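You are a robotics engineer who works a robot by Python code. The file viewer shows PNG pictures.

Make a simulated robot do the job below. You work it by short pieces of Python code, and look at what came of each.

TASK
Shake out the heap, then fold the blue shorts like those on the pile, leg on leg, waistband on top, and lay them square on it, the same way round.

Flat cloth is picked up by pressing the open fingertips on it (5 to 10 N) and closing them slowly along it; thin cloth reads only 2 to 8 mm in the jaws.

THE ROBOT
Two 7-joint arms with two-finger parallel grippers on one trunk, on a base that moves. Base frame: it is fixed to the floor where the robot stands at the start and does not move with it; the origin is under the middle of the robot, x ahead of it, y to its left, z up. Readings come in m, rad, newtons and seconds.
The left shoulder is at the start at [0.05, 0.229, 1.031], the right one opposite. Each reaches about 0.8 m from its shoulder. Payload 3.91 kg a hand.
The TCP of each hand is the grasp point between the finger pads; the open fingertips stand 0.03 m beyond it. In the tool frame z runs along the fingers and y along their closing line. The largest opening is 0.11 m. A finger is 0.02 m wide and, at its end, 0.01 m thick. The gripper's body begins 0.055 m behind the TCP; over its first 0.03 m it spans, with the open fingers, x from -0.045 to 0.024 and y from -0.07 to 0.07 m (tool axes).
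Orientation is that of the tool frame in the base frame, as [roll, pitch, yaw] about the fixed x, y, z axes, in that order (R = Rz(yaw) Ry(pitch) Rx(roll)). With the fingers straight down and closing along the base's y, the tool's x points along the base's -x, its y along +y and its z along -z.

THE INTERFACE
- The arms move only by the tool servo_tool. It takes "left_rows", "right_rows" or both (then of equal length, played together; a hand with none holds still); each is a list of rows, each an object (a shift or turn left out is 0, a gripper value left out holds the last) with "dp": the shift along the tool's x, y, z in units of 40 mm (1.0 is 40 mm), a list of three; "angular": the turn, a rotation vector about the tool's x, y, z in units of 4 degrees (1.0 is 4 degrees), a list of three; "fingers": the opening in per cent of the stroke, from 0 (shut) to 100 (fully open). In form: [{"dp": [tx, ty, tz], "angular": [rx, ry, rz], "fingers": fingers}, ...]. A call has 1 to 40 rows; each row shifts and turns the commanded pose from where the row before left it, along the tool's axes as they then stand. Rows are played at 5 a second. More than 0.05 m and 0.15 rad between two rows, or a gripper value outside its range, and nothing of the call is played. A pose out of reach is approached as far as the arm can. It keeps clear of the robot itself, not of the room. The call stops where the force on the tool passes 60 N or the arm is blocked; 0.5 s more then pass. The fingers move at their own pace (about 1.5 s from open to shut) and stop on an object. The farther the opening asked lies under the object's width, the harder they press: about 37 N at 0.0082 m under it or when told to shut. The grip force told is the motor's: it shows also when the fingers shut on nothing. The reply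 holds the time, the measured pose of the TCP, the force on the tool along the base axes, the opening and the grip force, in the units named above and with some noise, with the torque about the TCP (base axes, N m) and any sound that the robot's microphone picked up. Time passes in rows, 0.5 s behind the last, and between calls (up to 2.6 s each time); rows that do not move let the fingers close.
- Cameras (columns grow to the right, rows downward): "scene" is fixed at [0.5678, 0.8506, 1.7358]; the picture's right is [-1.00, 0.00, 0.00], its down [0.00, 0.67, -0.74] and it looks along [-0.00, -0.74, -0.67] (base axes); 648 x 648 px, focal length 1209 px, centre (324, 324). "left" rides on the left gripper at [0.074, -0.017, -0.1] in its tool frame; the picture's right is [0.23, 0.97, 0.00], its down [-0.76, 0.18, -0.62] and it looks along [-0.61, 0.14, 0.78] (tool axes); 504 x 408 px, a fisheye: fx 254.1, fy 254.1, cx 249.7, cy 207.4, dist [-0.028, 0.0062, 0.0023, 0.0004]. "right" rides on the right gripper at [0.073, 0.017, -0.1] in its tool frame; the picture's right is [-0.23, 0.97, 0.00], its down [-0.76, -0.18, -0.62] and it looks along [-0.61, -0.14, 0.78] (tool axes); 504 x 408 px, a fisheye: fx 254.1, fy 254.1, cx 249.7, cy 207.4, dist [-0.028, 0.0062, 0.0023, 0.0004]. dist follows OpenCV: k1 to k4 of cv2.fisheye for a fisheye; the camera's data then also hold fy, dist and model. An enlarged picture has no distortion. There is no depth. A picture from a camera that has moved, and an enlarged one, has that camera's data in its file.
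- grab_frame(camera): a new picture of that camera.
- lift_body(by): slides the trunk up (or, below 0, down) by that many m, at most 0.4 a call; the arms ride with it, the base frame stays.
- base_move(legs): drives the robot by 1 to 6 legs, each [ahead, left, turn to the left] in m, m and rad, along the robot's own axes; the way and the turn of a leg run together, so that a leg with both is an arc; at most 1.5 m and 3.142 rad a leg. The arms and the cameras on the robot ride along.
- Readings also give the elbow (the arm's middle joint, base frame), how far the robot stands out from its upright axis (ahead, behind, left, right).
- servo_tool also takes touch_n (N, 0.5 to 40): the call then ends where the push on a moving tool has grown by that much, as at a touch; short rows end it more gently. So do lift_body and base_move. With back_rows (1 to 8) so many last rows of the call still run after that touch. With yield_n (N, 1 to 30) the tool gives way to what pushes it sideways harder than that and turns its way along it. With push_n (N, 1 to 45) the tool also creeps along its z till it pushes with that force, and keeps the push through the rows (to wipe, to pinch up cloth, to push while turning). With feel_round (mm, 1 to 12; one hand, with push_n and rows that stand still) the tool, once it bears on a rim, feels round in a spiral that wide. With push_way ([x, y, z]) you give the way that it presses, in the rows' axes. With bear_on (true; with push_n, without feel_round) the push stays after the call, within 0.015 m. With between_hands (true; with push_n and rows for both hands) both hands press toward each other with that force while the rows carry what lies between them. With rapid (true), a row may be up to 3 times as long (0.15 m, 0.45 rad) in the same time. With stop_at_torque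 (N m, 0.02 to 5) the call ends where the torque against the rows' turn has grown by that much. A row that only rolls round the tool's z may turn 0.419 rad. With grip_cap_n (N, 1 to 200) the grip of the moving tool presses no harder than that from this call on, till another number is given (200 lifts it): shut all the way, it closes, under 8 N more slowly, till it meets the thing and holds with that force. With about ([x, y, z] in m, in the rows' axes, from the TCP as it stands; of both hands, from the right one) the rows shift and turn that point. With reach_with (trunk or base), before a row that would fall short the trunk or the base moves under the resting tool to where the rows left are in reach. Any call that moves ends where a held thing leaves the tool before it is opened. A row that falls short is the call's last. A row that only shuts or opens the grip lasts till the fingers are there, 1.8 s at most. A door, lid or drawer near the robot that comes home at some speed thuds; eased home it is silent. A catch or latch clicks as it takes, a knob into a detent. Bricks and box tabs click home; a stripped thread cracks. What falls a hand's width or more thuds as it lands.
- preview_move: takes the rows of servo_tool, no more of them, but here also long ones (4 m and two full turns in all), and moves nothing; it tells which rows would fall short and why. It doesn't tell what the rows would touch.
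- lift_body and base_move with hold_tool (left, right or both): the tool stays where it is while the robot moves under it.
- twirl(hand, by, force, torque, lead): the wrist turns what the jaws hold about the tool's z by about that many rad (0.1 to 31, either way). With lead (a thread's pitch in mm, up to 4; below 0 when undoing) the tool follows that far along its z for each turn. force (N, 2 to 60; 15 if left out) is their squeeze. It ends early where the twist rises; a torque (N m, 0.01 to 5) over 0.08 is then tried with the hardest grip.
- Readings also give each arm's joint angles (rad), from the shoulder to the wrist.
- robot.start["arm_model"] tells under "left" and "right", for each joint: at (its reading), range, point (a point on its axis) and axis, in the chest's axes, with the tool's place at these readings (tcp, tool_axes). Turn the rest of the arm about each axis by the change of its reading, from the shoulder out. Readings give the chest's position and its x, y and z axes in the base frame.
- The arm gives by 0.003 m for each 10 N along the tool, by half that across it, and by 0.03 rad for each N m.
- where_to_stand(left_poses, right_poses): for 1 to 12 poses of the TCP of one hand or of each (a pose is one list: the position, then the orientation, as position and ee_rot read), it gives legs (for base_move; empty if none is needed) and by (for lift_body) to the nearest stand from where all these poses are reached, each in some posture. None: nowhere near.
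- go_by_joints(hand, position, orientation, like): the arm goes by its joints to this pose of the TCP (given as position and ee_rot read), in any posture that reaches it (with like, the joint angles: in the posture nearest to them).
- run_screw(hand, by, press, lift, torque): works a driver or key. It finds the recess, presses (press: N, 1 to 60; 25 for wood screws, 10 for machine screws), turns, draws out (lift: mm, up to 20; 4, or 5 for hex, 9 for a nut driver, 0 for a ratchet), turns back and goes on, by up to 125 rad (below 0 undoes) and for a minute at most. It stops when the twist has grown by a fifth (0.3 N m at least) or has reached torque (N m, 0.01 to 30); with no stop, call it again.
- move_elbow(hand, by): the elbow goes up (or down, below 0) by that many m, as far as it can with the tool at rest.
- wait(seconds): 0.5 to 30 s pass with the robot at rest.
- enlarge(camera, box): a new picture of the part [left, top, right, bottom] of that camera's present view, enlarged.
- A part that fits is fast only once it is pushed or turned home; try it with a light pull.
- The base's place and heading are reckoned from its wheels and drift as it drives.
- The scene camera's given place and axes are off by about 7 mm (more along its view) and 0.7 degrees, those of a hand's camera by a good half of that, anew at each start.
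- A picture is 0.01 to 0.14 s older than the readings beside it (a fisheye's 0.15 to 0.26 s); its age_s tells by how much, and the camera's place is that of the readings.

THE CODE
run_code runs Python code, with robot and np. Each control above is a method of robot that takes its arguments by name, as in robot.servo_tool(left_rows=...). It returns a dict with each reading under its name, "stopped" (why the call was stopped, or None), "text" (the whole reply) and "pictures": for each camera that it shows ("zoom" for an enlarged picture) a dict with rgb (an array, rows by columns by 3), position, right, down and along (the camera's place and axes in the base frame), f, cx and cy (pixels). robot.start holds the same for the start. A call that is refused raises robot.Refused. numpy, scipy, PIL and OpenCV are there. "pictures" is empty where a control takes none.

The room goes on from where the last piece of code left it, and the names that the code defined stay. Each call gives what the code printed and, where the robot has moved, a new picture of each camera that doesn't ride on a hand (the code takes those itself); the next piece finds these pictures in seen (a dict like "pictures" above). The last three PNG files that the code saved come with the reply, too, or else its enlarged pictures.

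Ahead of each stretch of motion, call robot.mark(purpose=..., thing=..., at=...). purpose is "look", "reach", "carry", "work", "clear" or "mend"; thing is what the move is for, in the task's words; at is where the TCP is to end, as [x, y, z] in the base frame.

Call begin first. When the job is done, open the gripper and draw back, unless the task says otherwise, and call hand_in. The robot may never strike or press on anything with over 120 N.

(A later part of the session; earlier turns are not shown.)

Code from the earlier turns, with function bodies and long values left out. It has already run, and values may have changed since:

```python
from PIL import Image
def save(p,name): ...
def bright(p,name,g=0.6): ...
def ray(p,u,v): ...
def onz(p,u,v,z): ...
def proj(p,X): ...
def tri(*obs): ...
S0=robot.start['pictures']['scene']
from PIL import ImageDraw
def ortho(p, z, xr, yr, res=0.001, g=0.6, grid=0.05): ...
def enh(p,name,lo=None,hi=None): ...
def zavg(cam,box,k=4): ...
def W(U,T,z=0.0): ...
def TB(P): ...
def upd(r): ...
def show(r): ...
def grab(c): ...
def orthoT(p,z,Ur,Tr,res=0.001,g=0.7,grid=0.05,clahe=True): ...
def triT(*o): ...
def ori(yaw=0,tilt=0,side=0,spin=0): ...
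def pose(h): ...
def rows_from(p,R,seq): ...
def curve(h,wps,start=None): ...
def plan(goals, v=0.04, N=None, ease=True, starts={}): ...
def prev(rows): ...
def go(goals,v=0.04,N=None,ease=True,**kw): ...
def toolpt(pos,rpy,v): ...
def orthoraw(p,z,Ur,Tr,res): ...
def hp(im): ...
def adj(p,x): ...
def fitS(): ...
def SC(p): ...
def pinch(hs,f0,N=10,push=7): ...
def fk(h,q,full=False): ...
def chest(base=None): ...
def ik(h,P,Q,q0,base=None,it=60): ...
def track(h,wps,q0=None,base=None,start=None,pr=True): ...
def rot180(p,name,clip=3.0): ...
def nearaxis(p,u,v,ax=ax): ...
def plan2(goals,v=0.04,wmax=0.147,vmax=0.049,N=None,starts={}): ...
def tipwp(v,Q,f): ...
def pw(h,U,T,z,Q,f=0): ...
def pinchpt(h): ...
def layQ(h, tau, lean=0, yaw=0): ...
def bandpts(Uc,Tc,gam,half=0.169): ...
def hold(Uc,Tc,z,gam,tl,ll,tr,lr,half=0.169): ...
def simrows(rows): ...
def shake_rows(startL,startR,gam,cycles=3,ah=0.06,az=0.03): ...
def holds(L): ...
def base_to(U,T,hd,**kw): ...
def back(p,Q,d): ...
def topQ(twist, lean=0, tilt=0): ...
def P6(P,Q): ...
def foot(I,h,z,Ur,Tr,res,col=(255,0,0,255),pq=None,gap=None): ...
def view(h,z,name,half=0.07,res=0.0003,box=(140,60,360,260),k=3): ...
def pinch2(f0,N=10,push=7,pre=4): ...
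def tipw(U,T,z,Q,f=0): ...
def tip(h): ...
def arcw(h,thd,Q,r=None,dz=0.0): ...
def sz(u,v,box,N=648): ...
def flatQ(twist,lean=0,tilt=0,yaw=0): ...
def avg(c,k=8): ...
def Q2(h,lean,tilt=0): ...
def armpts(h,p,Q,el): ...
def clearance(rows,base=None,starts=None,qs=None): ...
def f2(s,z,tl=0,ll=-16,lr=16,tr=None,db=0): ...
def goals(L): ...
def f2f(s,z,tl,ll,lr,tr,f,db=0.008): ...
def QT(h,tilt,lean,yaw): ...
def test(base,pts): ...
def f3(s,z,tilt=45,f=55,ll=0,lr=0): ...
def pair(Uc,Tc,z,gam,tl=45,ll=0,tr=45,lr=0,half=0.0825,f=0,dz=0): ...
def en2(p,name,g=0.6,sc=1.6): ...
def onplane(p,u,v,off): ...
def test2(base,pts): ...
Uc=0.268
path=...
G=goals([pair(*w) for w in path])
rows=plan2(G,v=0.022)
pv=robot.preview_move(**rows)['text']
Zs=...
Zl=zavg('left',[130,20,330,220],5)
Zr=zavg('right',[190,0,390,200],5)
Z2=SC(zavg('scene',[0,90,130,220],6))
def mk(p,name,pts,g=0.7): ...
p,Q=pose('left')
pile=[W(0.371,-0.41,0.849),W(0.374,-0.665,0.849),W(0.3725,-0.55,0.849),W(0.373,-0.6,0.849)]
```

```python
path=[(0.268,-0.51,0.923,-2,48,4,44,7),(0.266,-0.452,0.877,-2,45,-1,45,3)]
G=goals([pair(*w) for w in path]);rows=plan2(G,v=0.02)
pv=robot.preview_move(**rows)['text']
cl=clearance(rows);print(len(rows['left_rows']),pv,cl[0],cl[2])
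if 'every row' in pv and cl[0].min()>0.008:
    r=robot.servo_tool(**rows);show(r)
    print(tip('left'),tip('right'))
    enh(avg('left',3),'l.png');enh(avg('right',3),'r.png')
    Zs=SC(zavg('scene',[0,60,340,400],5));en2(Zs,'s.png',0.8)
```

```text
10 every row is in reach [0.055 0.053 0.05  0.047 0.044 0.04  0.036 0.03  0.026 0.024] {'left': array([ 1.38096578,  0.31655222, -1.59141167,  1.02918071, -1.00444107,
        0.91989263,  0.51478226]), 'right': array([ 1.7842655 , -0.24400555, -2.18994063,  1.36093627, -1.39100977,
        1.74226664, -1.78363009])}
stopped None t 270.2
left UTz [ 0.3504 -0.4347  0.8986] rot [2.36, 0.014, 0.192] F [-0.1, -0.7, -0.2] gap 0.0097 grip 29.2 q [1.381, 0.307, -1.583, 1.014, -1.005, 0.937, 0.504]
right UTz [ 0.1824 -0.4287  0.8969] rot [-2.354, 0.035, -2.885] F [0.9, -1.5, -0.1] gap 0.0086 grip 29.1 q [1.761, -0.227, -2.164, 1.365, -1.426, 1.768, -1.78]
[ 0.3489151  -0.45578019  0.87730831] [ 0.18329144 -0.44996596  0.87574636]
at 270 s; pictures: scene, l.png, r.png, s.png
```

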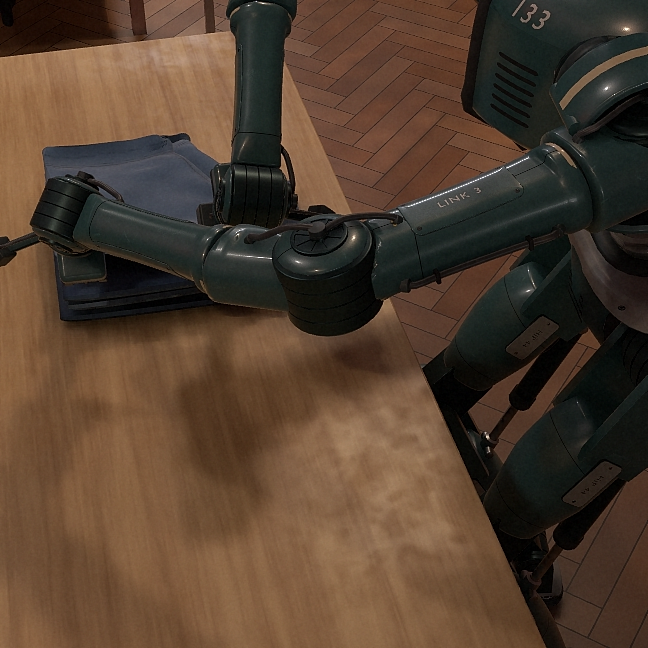

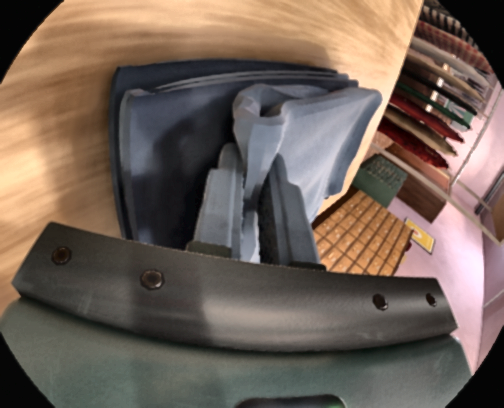

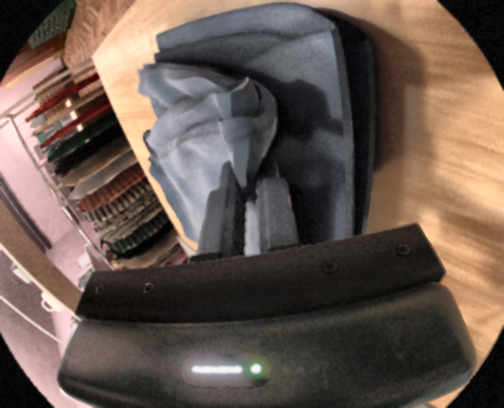

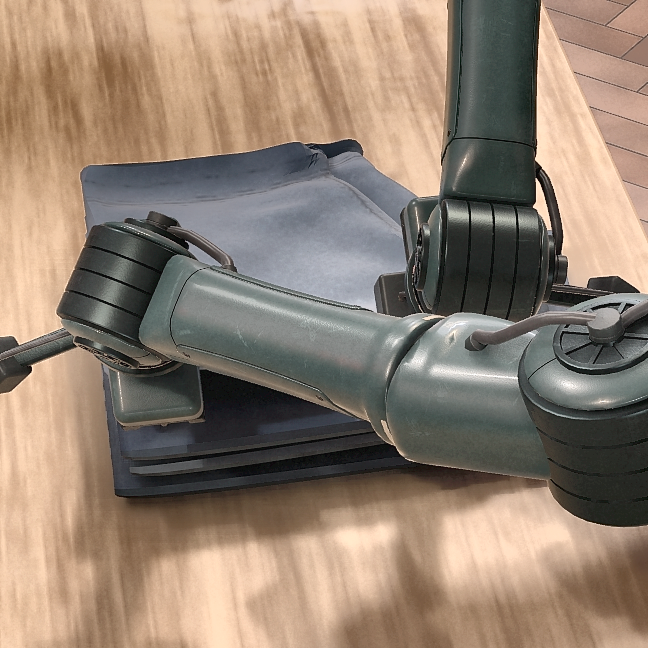

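```python
Ur,Tr=(0.0,0.46),(-0.78,-0.32)
def outl(I,Ur,Tr,res=0.001,du=0):
    d=ImageDraw.Draw(I)
    P=[(0.102,-0.399),(0.371,-0.408),(0.374,-0.665),(0.185,-0.661),(0.183,-0.625),(0.164,-0.59),(0.089,-0.586),(0.102,-0.399)]
    d.line([((Tr[1]-t_)/res,(Ur[1]-u-du)/res) for u,t_ in P],fill=(255,0,0));return I
Pl=avg('left',5);Pr=avg('right',5)
ims=[outl(orthoT(Zs,0.868,Ur,Tr,res=0.001,grid=0.05),Ur,Tr),outl(orthoT(Pr,0.849,Ur,Tr,res=0.001,grid=0.05),Ur,Tr,du=0.013),outl(orthoT(Pl,0.849,Ur,Tr,res=0.001,grid=0.05),Ur,Tr,du=0.015)]
I=Image.new('RGB',(sum(i.width for i in ims),ims[0].height));x=0
for i in ims: I.paste(i,(x,0));x+=i.width
I.save('o.png')
Zl=zavg('left',[100,30,400,260],5);en2(Zl,'l.png',0.8)
Zr=zavg('right',[110,0,390,260],5);en2(Zr,'r.png',0.8)
```

```text
at 270 s; pictures: o.png, l.png, r.png
```

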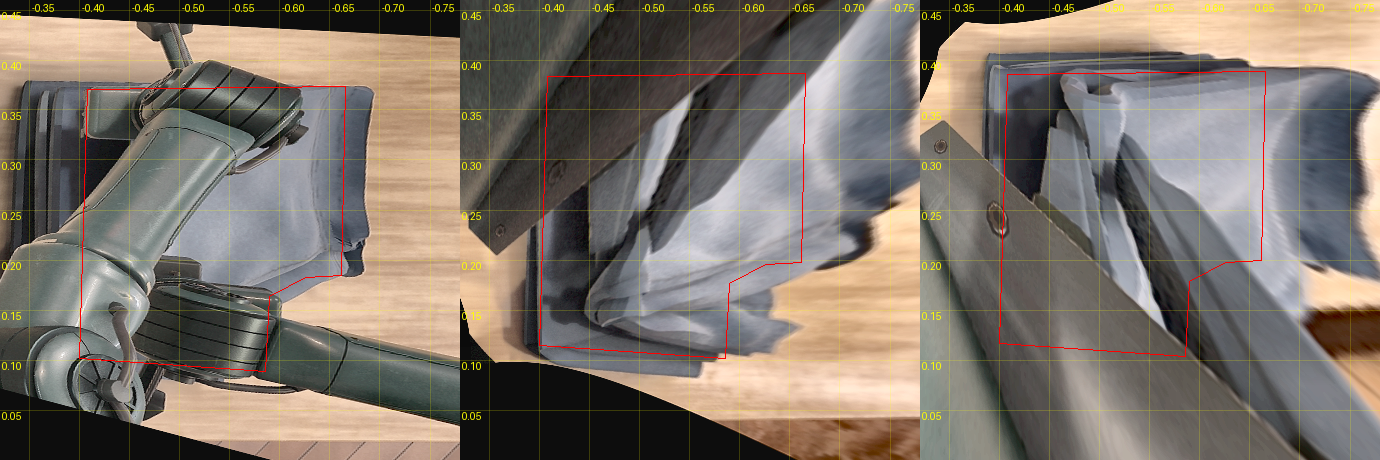

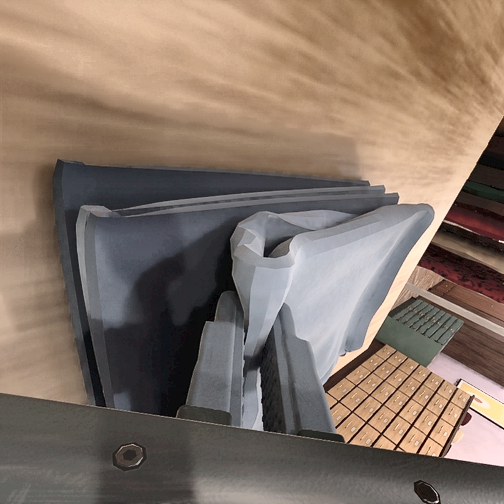

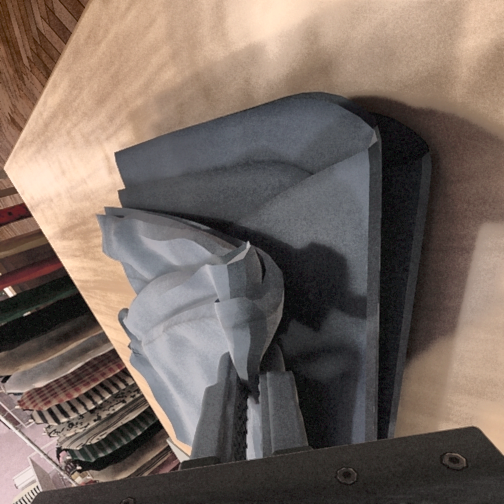

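```python
path=[(0.2645,-0.435,0.872,-2,44,-2,42,3),(0.264,-0.418,0.868,-2,43,-2,40,3)]
G=goals([pair(*w) for w in path]);rows=plan2(G,v=0.01)
pv=robot.preview_move(**rows)['text']
cl=clearance(rows);print(len(rows['left_rows']),pv,cl[0],cl[2])
if 'every row' in pv and cl[0].min()>0.008:
    r=robot.servo_tool(**rows);show(r)
    print(tip('left'),tip('right'))
    Zs=SC(zavg('scene',[0,60,340,400],5))
    Pl=avg('left',5);Pr=avg('right',5)
    ims=[outl(orthoT(Zs,0.868,Ur,Tr,res=0.001,grid=0.05),Ur,Tr),outl(orthoT(Pr,0.849,Ur,Tr,res=0.001,grid=0.05),Ur,Tr,du=0.013),outl(orthoT(Pl,0.849,Ur,Tr,res=0.001,grid=0.05),Ur,Tr,du=0.015)]
    I=Image.new('RGB',(sum(i.width for i in ims),ims[0].height));x=0
    for i in ims: I.paste(i,(x,0));x+=i.width
    I.save('o.png')
    Zl=zavg('left',[100,30,400,260],5);en2(Zl,'l.png',0.8)
    Zr=zavg('right',[110,0,390,260],5);en2(Zr,'r.png',0.8)
```

```text
6 every row is in reach [0.024 0.025 0.026 0.027 0.027 0.027] {'left': array([ 1.37754079,  0.38784776, -1.59756986,  1.07129203, -1.01069514,
        0.95991849,  0.49529271]), 'right': array([ 1.72914252, -0.26479267, -2.1110031 ,  1.30765055, -1.42602214,
        1.73963298, -1.76908556])}
stopped None t 272.0
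left UTz [ 0.3477 -0.4006  0.8905] rot [2.381, 0.021, 0.199] F [0.4, -1.4, 1.4] gap 0.0099 grip 29.7 q [1.372, 0.396, -1.592, 1.084, -1.014, 0.946, 0.501]
right UTz [ 0.1805 -0.3959  0.8921] rot [-2.438, 0.042, -2.897] F [1.0, -2.2, 1.1] gap 0.0086 grip 30.6 q [1.735, -0.271, -2.119, 1.304, -1.415, 1.74, -1.768]
[ 0.34617418 -0.42119325  0.86877196] [ 0.18140319 -0.41534988  0.86924449]
at 272 s; pictures: scene, o.png, l.png, r.png
```

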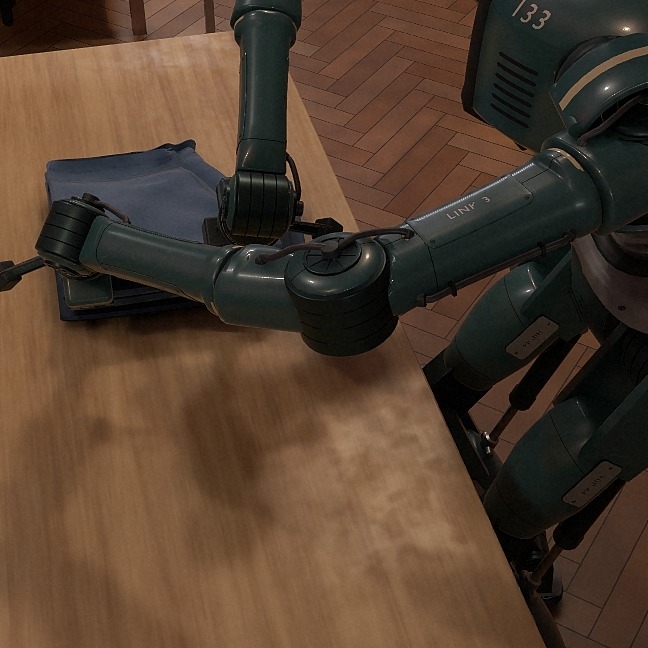

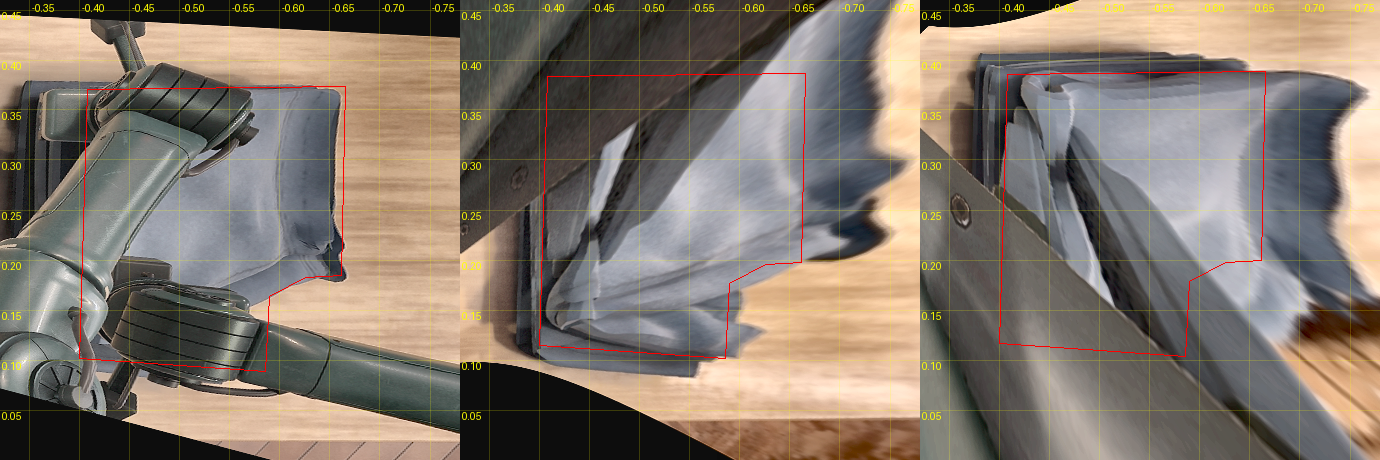

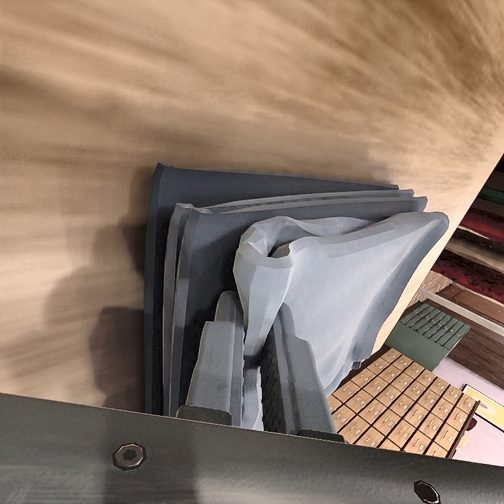

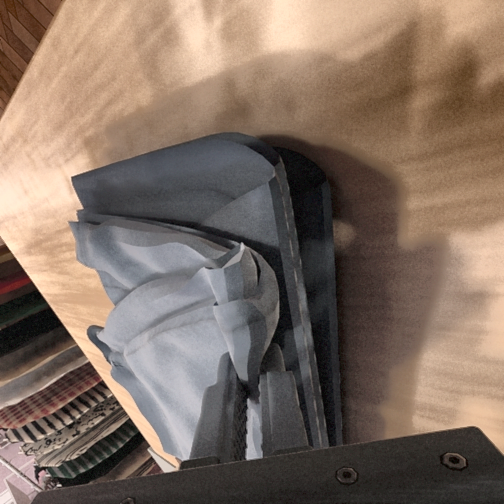

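```python
path=[(0.263,-0.39,0.872,-2,42,-2,37,3),(0.261,-0.368,0.886,-2,40,-2,33,4),(0.25,-0.362,0.94,-2,36,-1,27,6)]
first=pair(0.264,-0.418,0.869,-2,43,-2,40,3,f=34)
G=goals([pair(*w,f=34) for w in path]);rows=plan2(G,v=0.015)
for k in rows: rows[k]=[{'fingers':18.0},{'fingers':26.0},{'fingers':34.0},{'fingers':34.0}]+rows[k]
pv=robot.preview_move(**rows)['text']
cl=clearance(rows);print(len(rows['left_rows']),pv,cl[0],cl[2])
if 'every row' in pv and cl[0].min()>0.008:
    robot.mark(purpose='clear',thing='folded blue shorts',at=[float(x) for x in W(0.25,-0.345,0.965)])
    r=robot.servo_tool(**rows);show(r)
    print(tip('left'),tip('right'))
    Zs=SC(zavg('scene',[0,60,340,400],5));en2(Zs,'s.png',0.8)
    Pl=avg('left',5);Pr=avg('right',5);enh(Pl,'l.png');enh(Pr,'r.png')
```

```text
15 every row is in reach [0.028 0.028 0.028 0.028 0.028 0.028 0.029 0.031 0.034 0.039 0.044 0.049
 0.053 0.056 0.058] {'left': array([ 1.57020017,  0.55899126, -1.64177467,  1.31015823, -1.07009387,
        1.07145782,  0.68856186]), 'right': array([ 1.85553353, -0.20706131, -1.8742745 ,  1.42733789, -1.38679654,
        1.72280877, -1.70083135])}
stopped None t 275.8
left UTz [ 0.3346 -0.3471  0.9643] rot [2.519, 0.016, 0.197] F [0.4, 0.2, 0.0] gap 0.0376 grip 0.2 q [1.566, 0.553, -1.632, 1.3, -1.077, 1.087, 0.684]
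right UTz [ 0.1652 -0.3455  0.9661] rot [-2.67, 0.089, -2.88] F [-0.2, -0.3, -0.1] gap 0.0374 grip 0.2 q [1.874, -0.211, -1.895, 1.426, -1.36, 1.7, -1.709]
[ 0.33327337 -0.36452044  0.93993204] [ 0.16776401 -0.35909046  0.9394804 ]
at 276 s; pictures: scene, s.png, l.png, r.png
```

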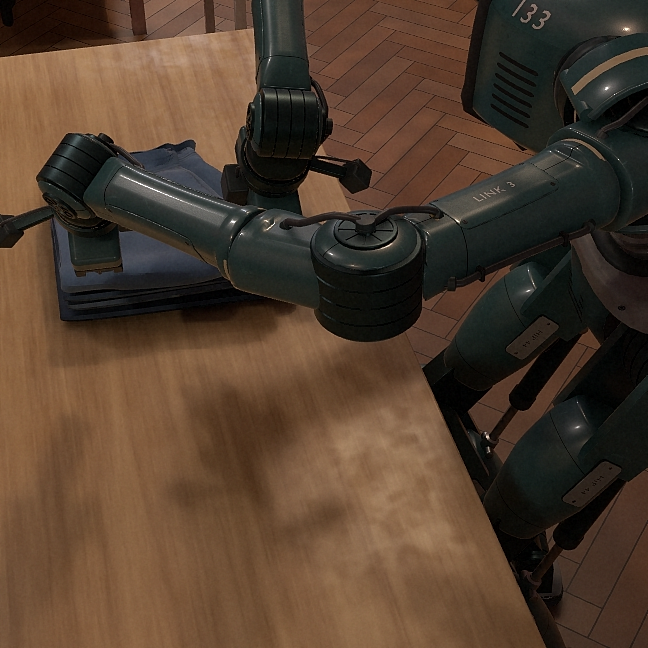

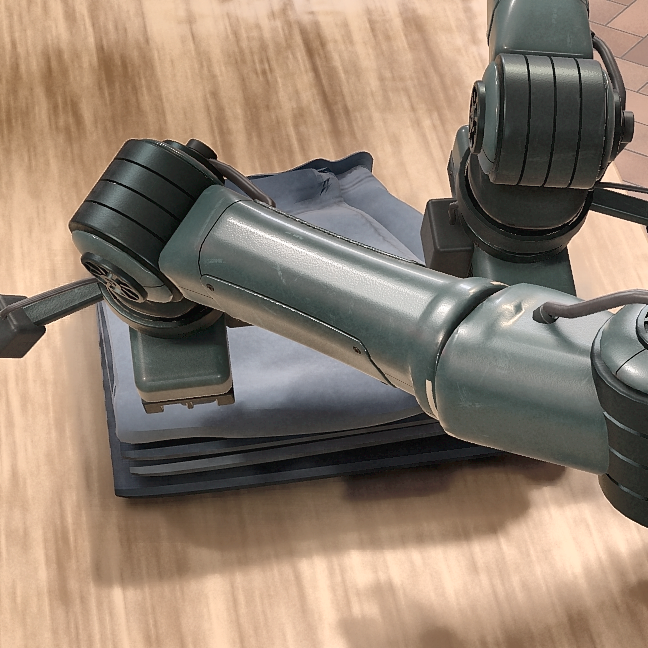

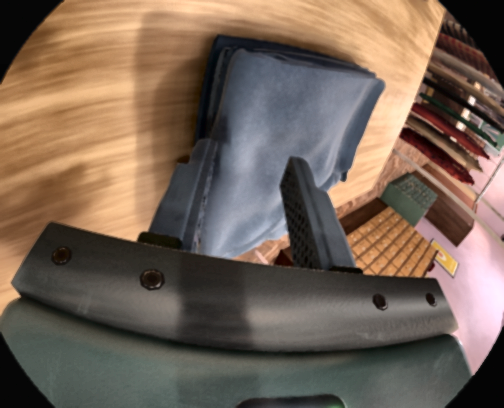

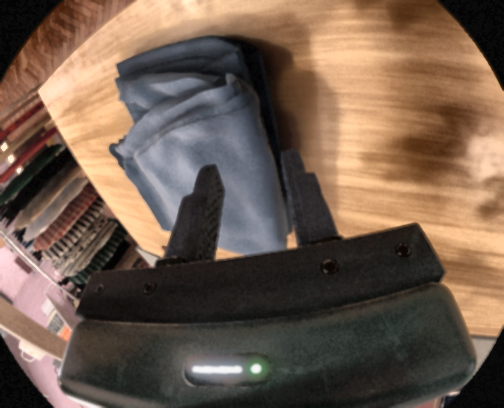

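```python
Zl=zavg('left',[180,20,400,240],5);en2(Zl,'l.png',0.8)
Zr=zavg('right',[90,20,320,250],5);en2(Zr,'r.png',0.8)
wl=[tipw(0.29,-0.29,1.0,QT('left',26,0,-2),70),tipw(0.17,-0.16,1.04,QT('left',12,0,-2),100)]
wr=[tipw(0.13,-0.40,1.01,QT('right',20,6,-2),70),tipw(0.08,-0.52,1.07,QT('right',10,6,-2),100)]
rows=plan2({'left':wl,'right':wr},v=0.035)
pv=robot.preview_move(**rows)['text']
cl=clearance(rows);print(len(rows['left_rows']),pv,cl[0],cl[2])
```

```text
11 every row is in reach [0.067 0.083 0.084 0.081 0.082 0.093 0.111 0.137 0.17  0.198 0.212] {'left': array([ 2.01659485,  1.17149391, -1.69059085,  2.06166199, -1.16512641,
        1.56952651,  1.00002809]), 'right': array([ 2.18049184,  0.60593894, -1.66424557,  2.15492784, -1.14158505,
        1.67500427, -1.72892008])}
at 276 s; pictures: scene, l.png, r.png
```

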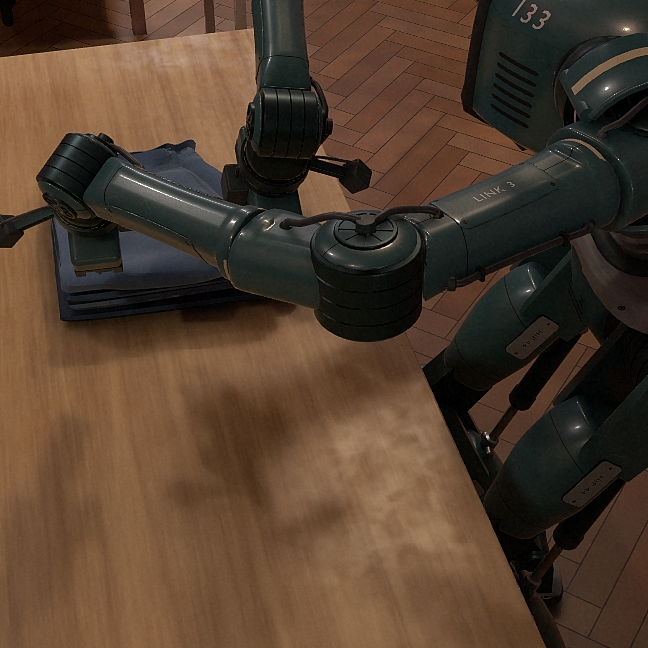

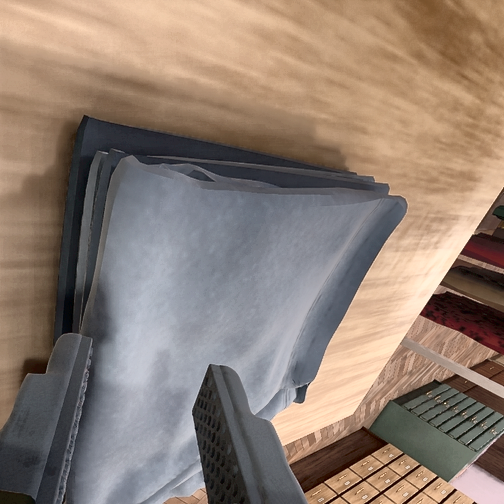

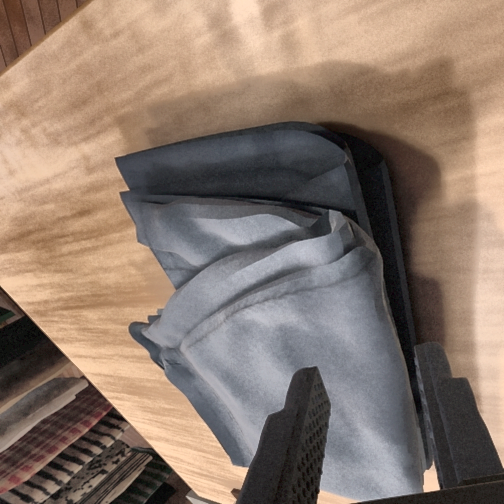

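```python
robot.mark(purpose='clear',thing='folded blue shorts',at=[float(x) for x in wl[-1][0]])
r=robot.servo_tool(**rows);show(r)
Zs=SC(zavg('scene',[20,90,330,400],6));en2(Zs,'s.png',0.8)
Pl=avg('left',5);Pr=avg('right',5)
ims=[outl(orthoT(Zs,0.868,Ur,Tr,res=0.001,grid=0.05),Ur,Tr),outl(orthoT(Pr,0.862,Ur,Tr,res=0.001,grid=0.05),Ur,Tr,du=0.013),outl(orthoT(Pl,0.862,Ur,Tr,res=0.001,grid=0.05),Ur,Tr,du=0.015)]
I=Image.new('RGB',(sum(i.width for i in ims),ims[0].height));x=0
for i in ims: I.paste(i,(x,0));x+=i.width
I.save('o.png');enh(Pr,'r.png')
```

```text
stopped None t 278.9
left UTz [ 0.1694 -0.1545  1.0699] rot [2.93, 0.002, 0.218] F [0.3, 0.3, 0.7] gap 0.1098 grip 0.1 q [2.016, 1.173, -1.689, 2.065, -1.162, 1.567, 1.005]
right UTz [ 0.0776 -0.5143  1.0988] rot [-2.967, 0.11, -2.906] F [-0.3, 0.2, 0.3] gap 0.11 grip 0.1 q [2.129, 0.609, -1.613, 2.159, -1.168, 1.709, -1.712]
at 279 s; pictures: scene, s.png, o.png, r.png
```

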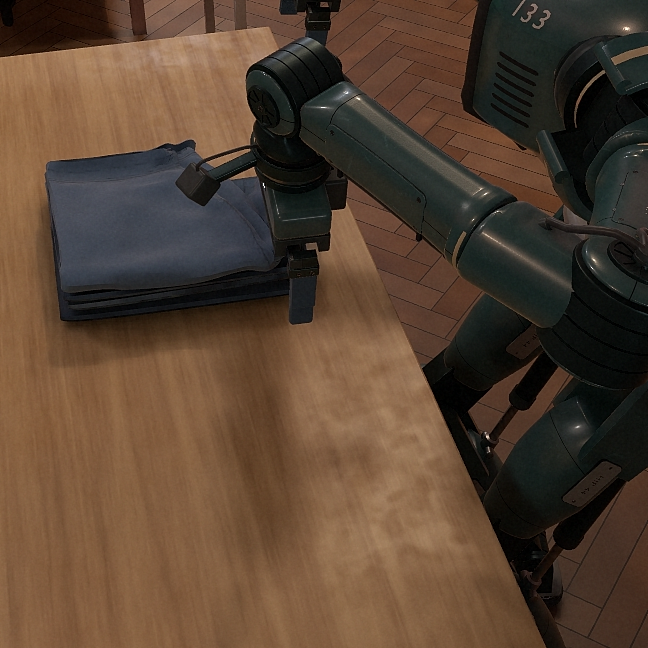

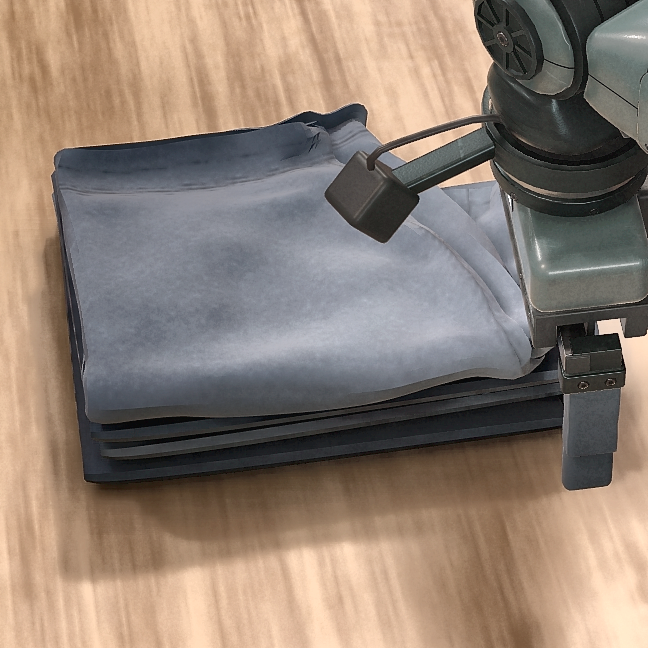

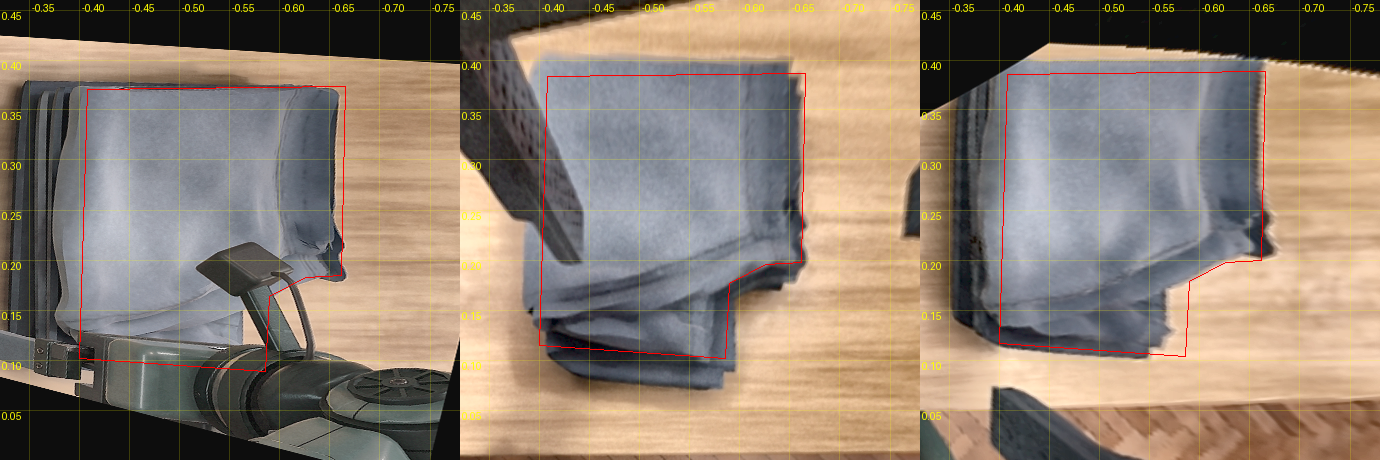

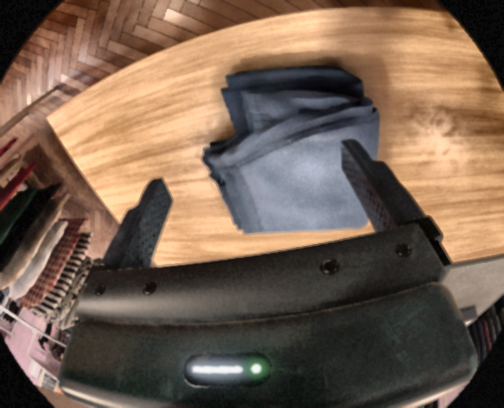

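```python
Zr=zavg('right',[190,50,400,250],6);en2(Zr,'r.png',0.8)
enh(avg('left',4),'l.png')
p=avg('scene',6)
A=np.asarray(S0['rgb'],float)[120:350,20:330];B=p['rgb'][120:350,20:330]
I=np.hstack([A,B]);I=(np.clip(I/255,0,1)**0.55*255).astype(np.uint8)
Image.fromarray(I).resize((1240,460),Image.BICUBIC).save('c.png')
uv=proj(avg('left',1),np.array([W(0.25,-0.52,0.86)]));print(uv)
```

```text
[[431.25909127  98.41842264]]
at 279 s; pictures: r.png, l.png, c.png
```

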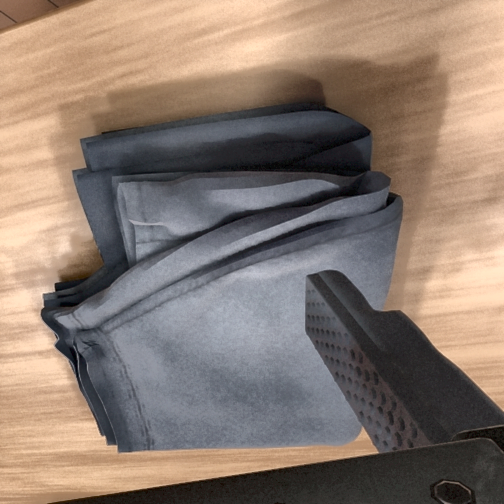

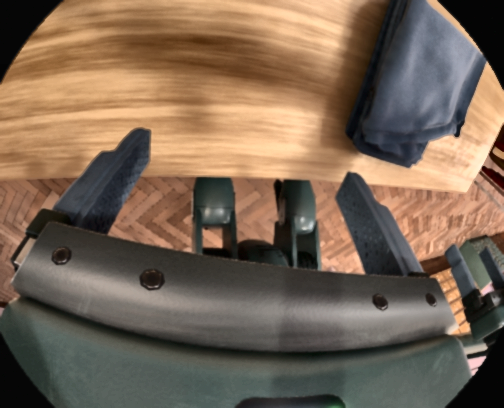

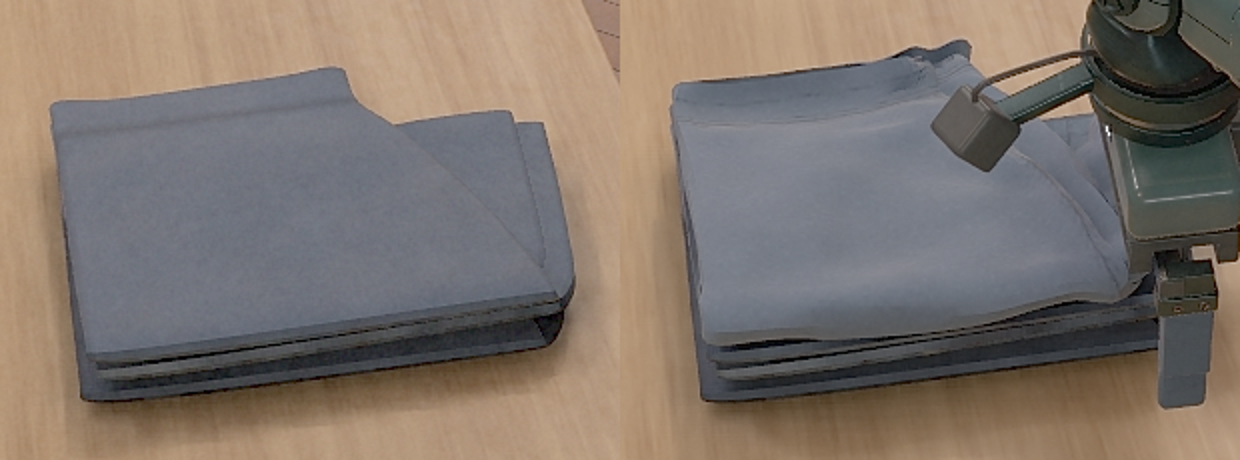

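```python
Zs=SC(zavg('scene',[20,90,330,400],4))
Zl=zavg('left',[350,0,504,170],6);en2(Zl,'l.png',0.8)
print('band far',triT((Zs,58,151),(Zr,118,451)))
print('band near',triT((Zs,360,104),(Zr,43,310)))
print('band outer end',triT((Zs,318,126),(Zr,80,345)))
print('fold far',triT((Zs,88,412),(Zr,352,440)))
print('fold near outer',triT((Zs,527,365),(Zr,398,196)))
print('pile band near (start)',triT((S0 if False else SC(S0),191,154),(Zr,43,295)))
print('pile hem (start)',triT((SC(S0),276,175),(Zr,73,171)))
```

```text
band far (array([ 0.3694, -0.6359,  0.8837]), array([0.0022, 0.0022]))
band near (array([ 0.1838, -0.6509,  0.8778]), array([0.0014, 0.0014]))
band outer end (array([ 0.2154, -0.6251,  0.8859]), array([0.0045, 0.0045]))
fold far (array([ 0.3758, -0.3975,  0.8759]), array([0.0048, 0.0048]))
fold near outer (array([ 0.1403, -0.3861,  0.8696]), array([0.0055, 0.0055]))
pile band near (start) (array([ 0.1857, -0.6601,  0.8502]), array([0.0014, 0.0014]))
pile hem (start) (array([ 0.0894, -0.596 ,  0.8457]), array([0.0054, 0.0054]))
at 279 s; pictures: l.png
```

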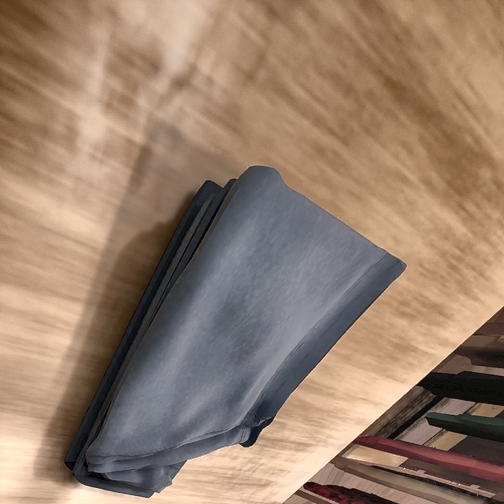

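Request:
hand_in()

```text
Handed in.
```

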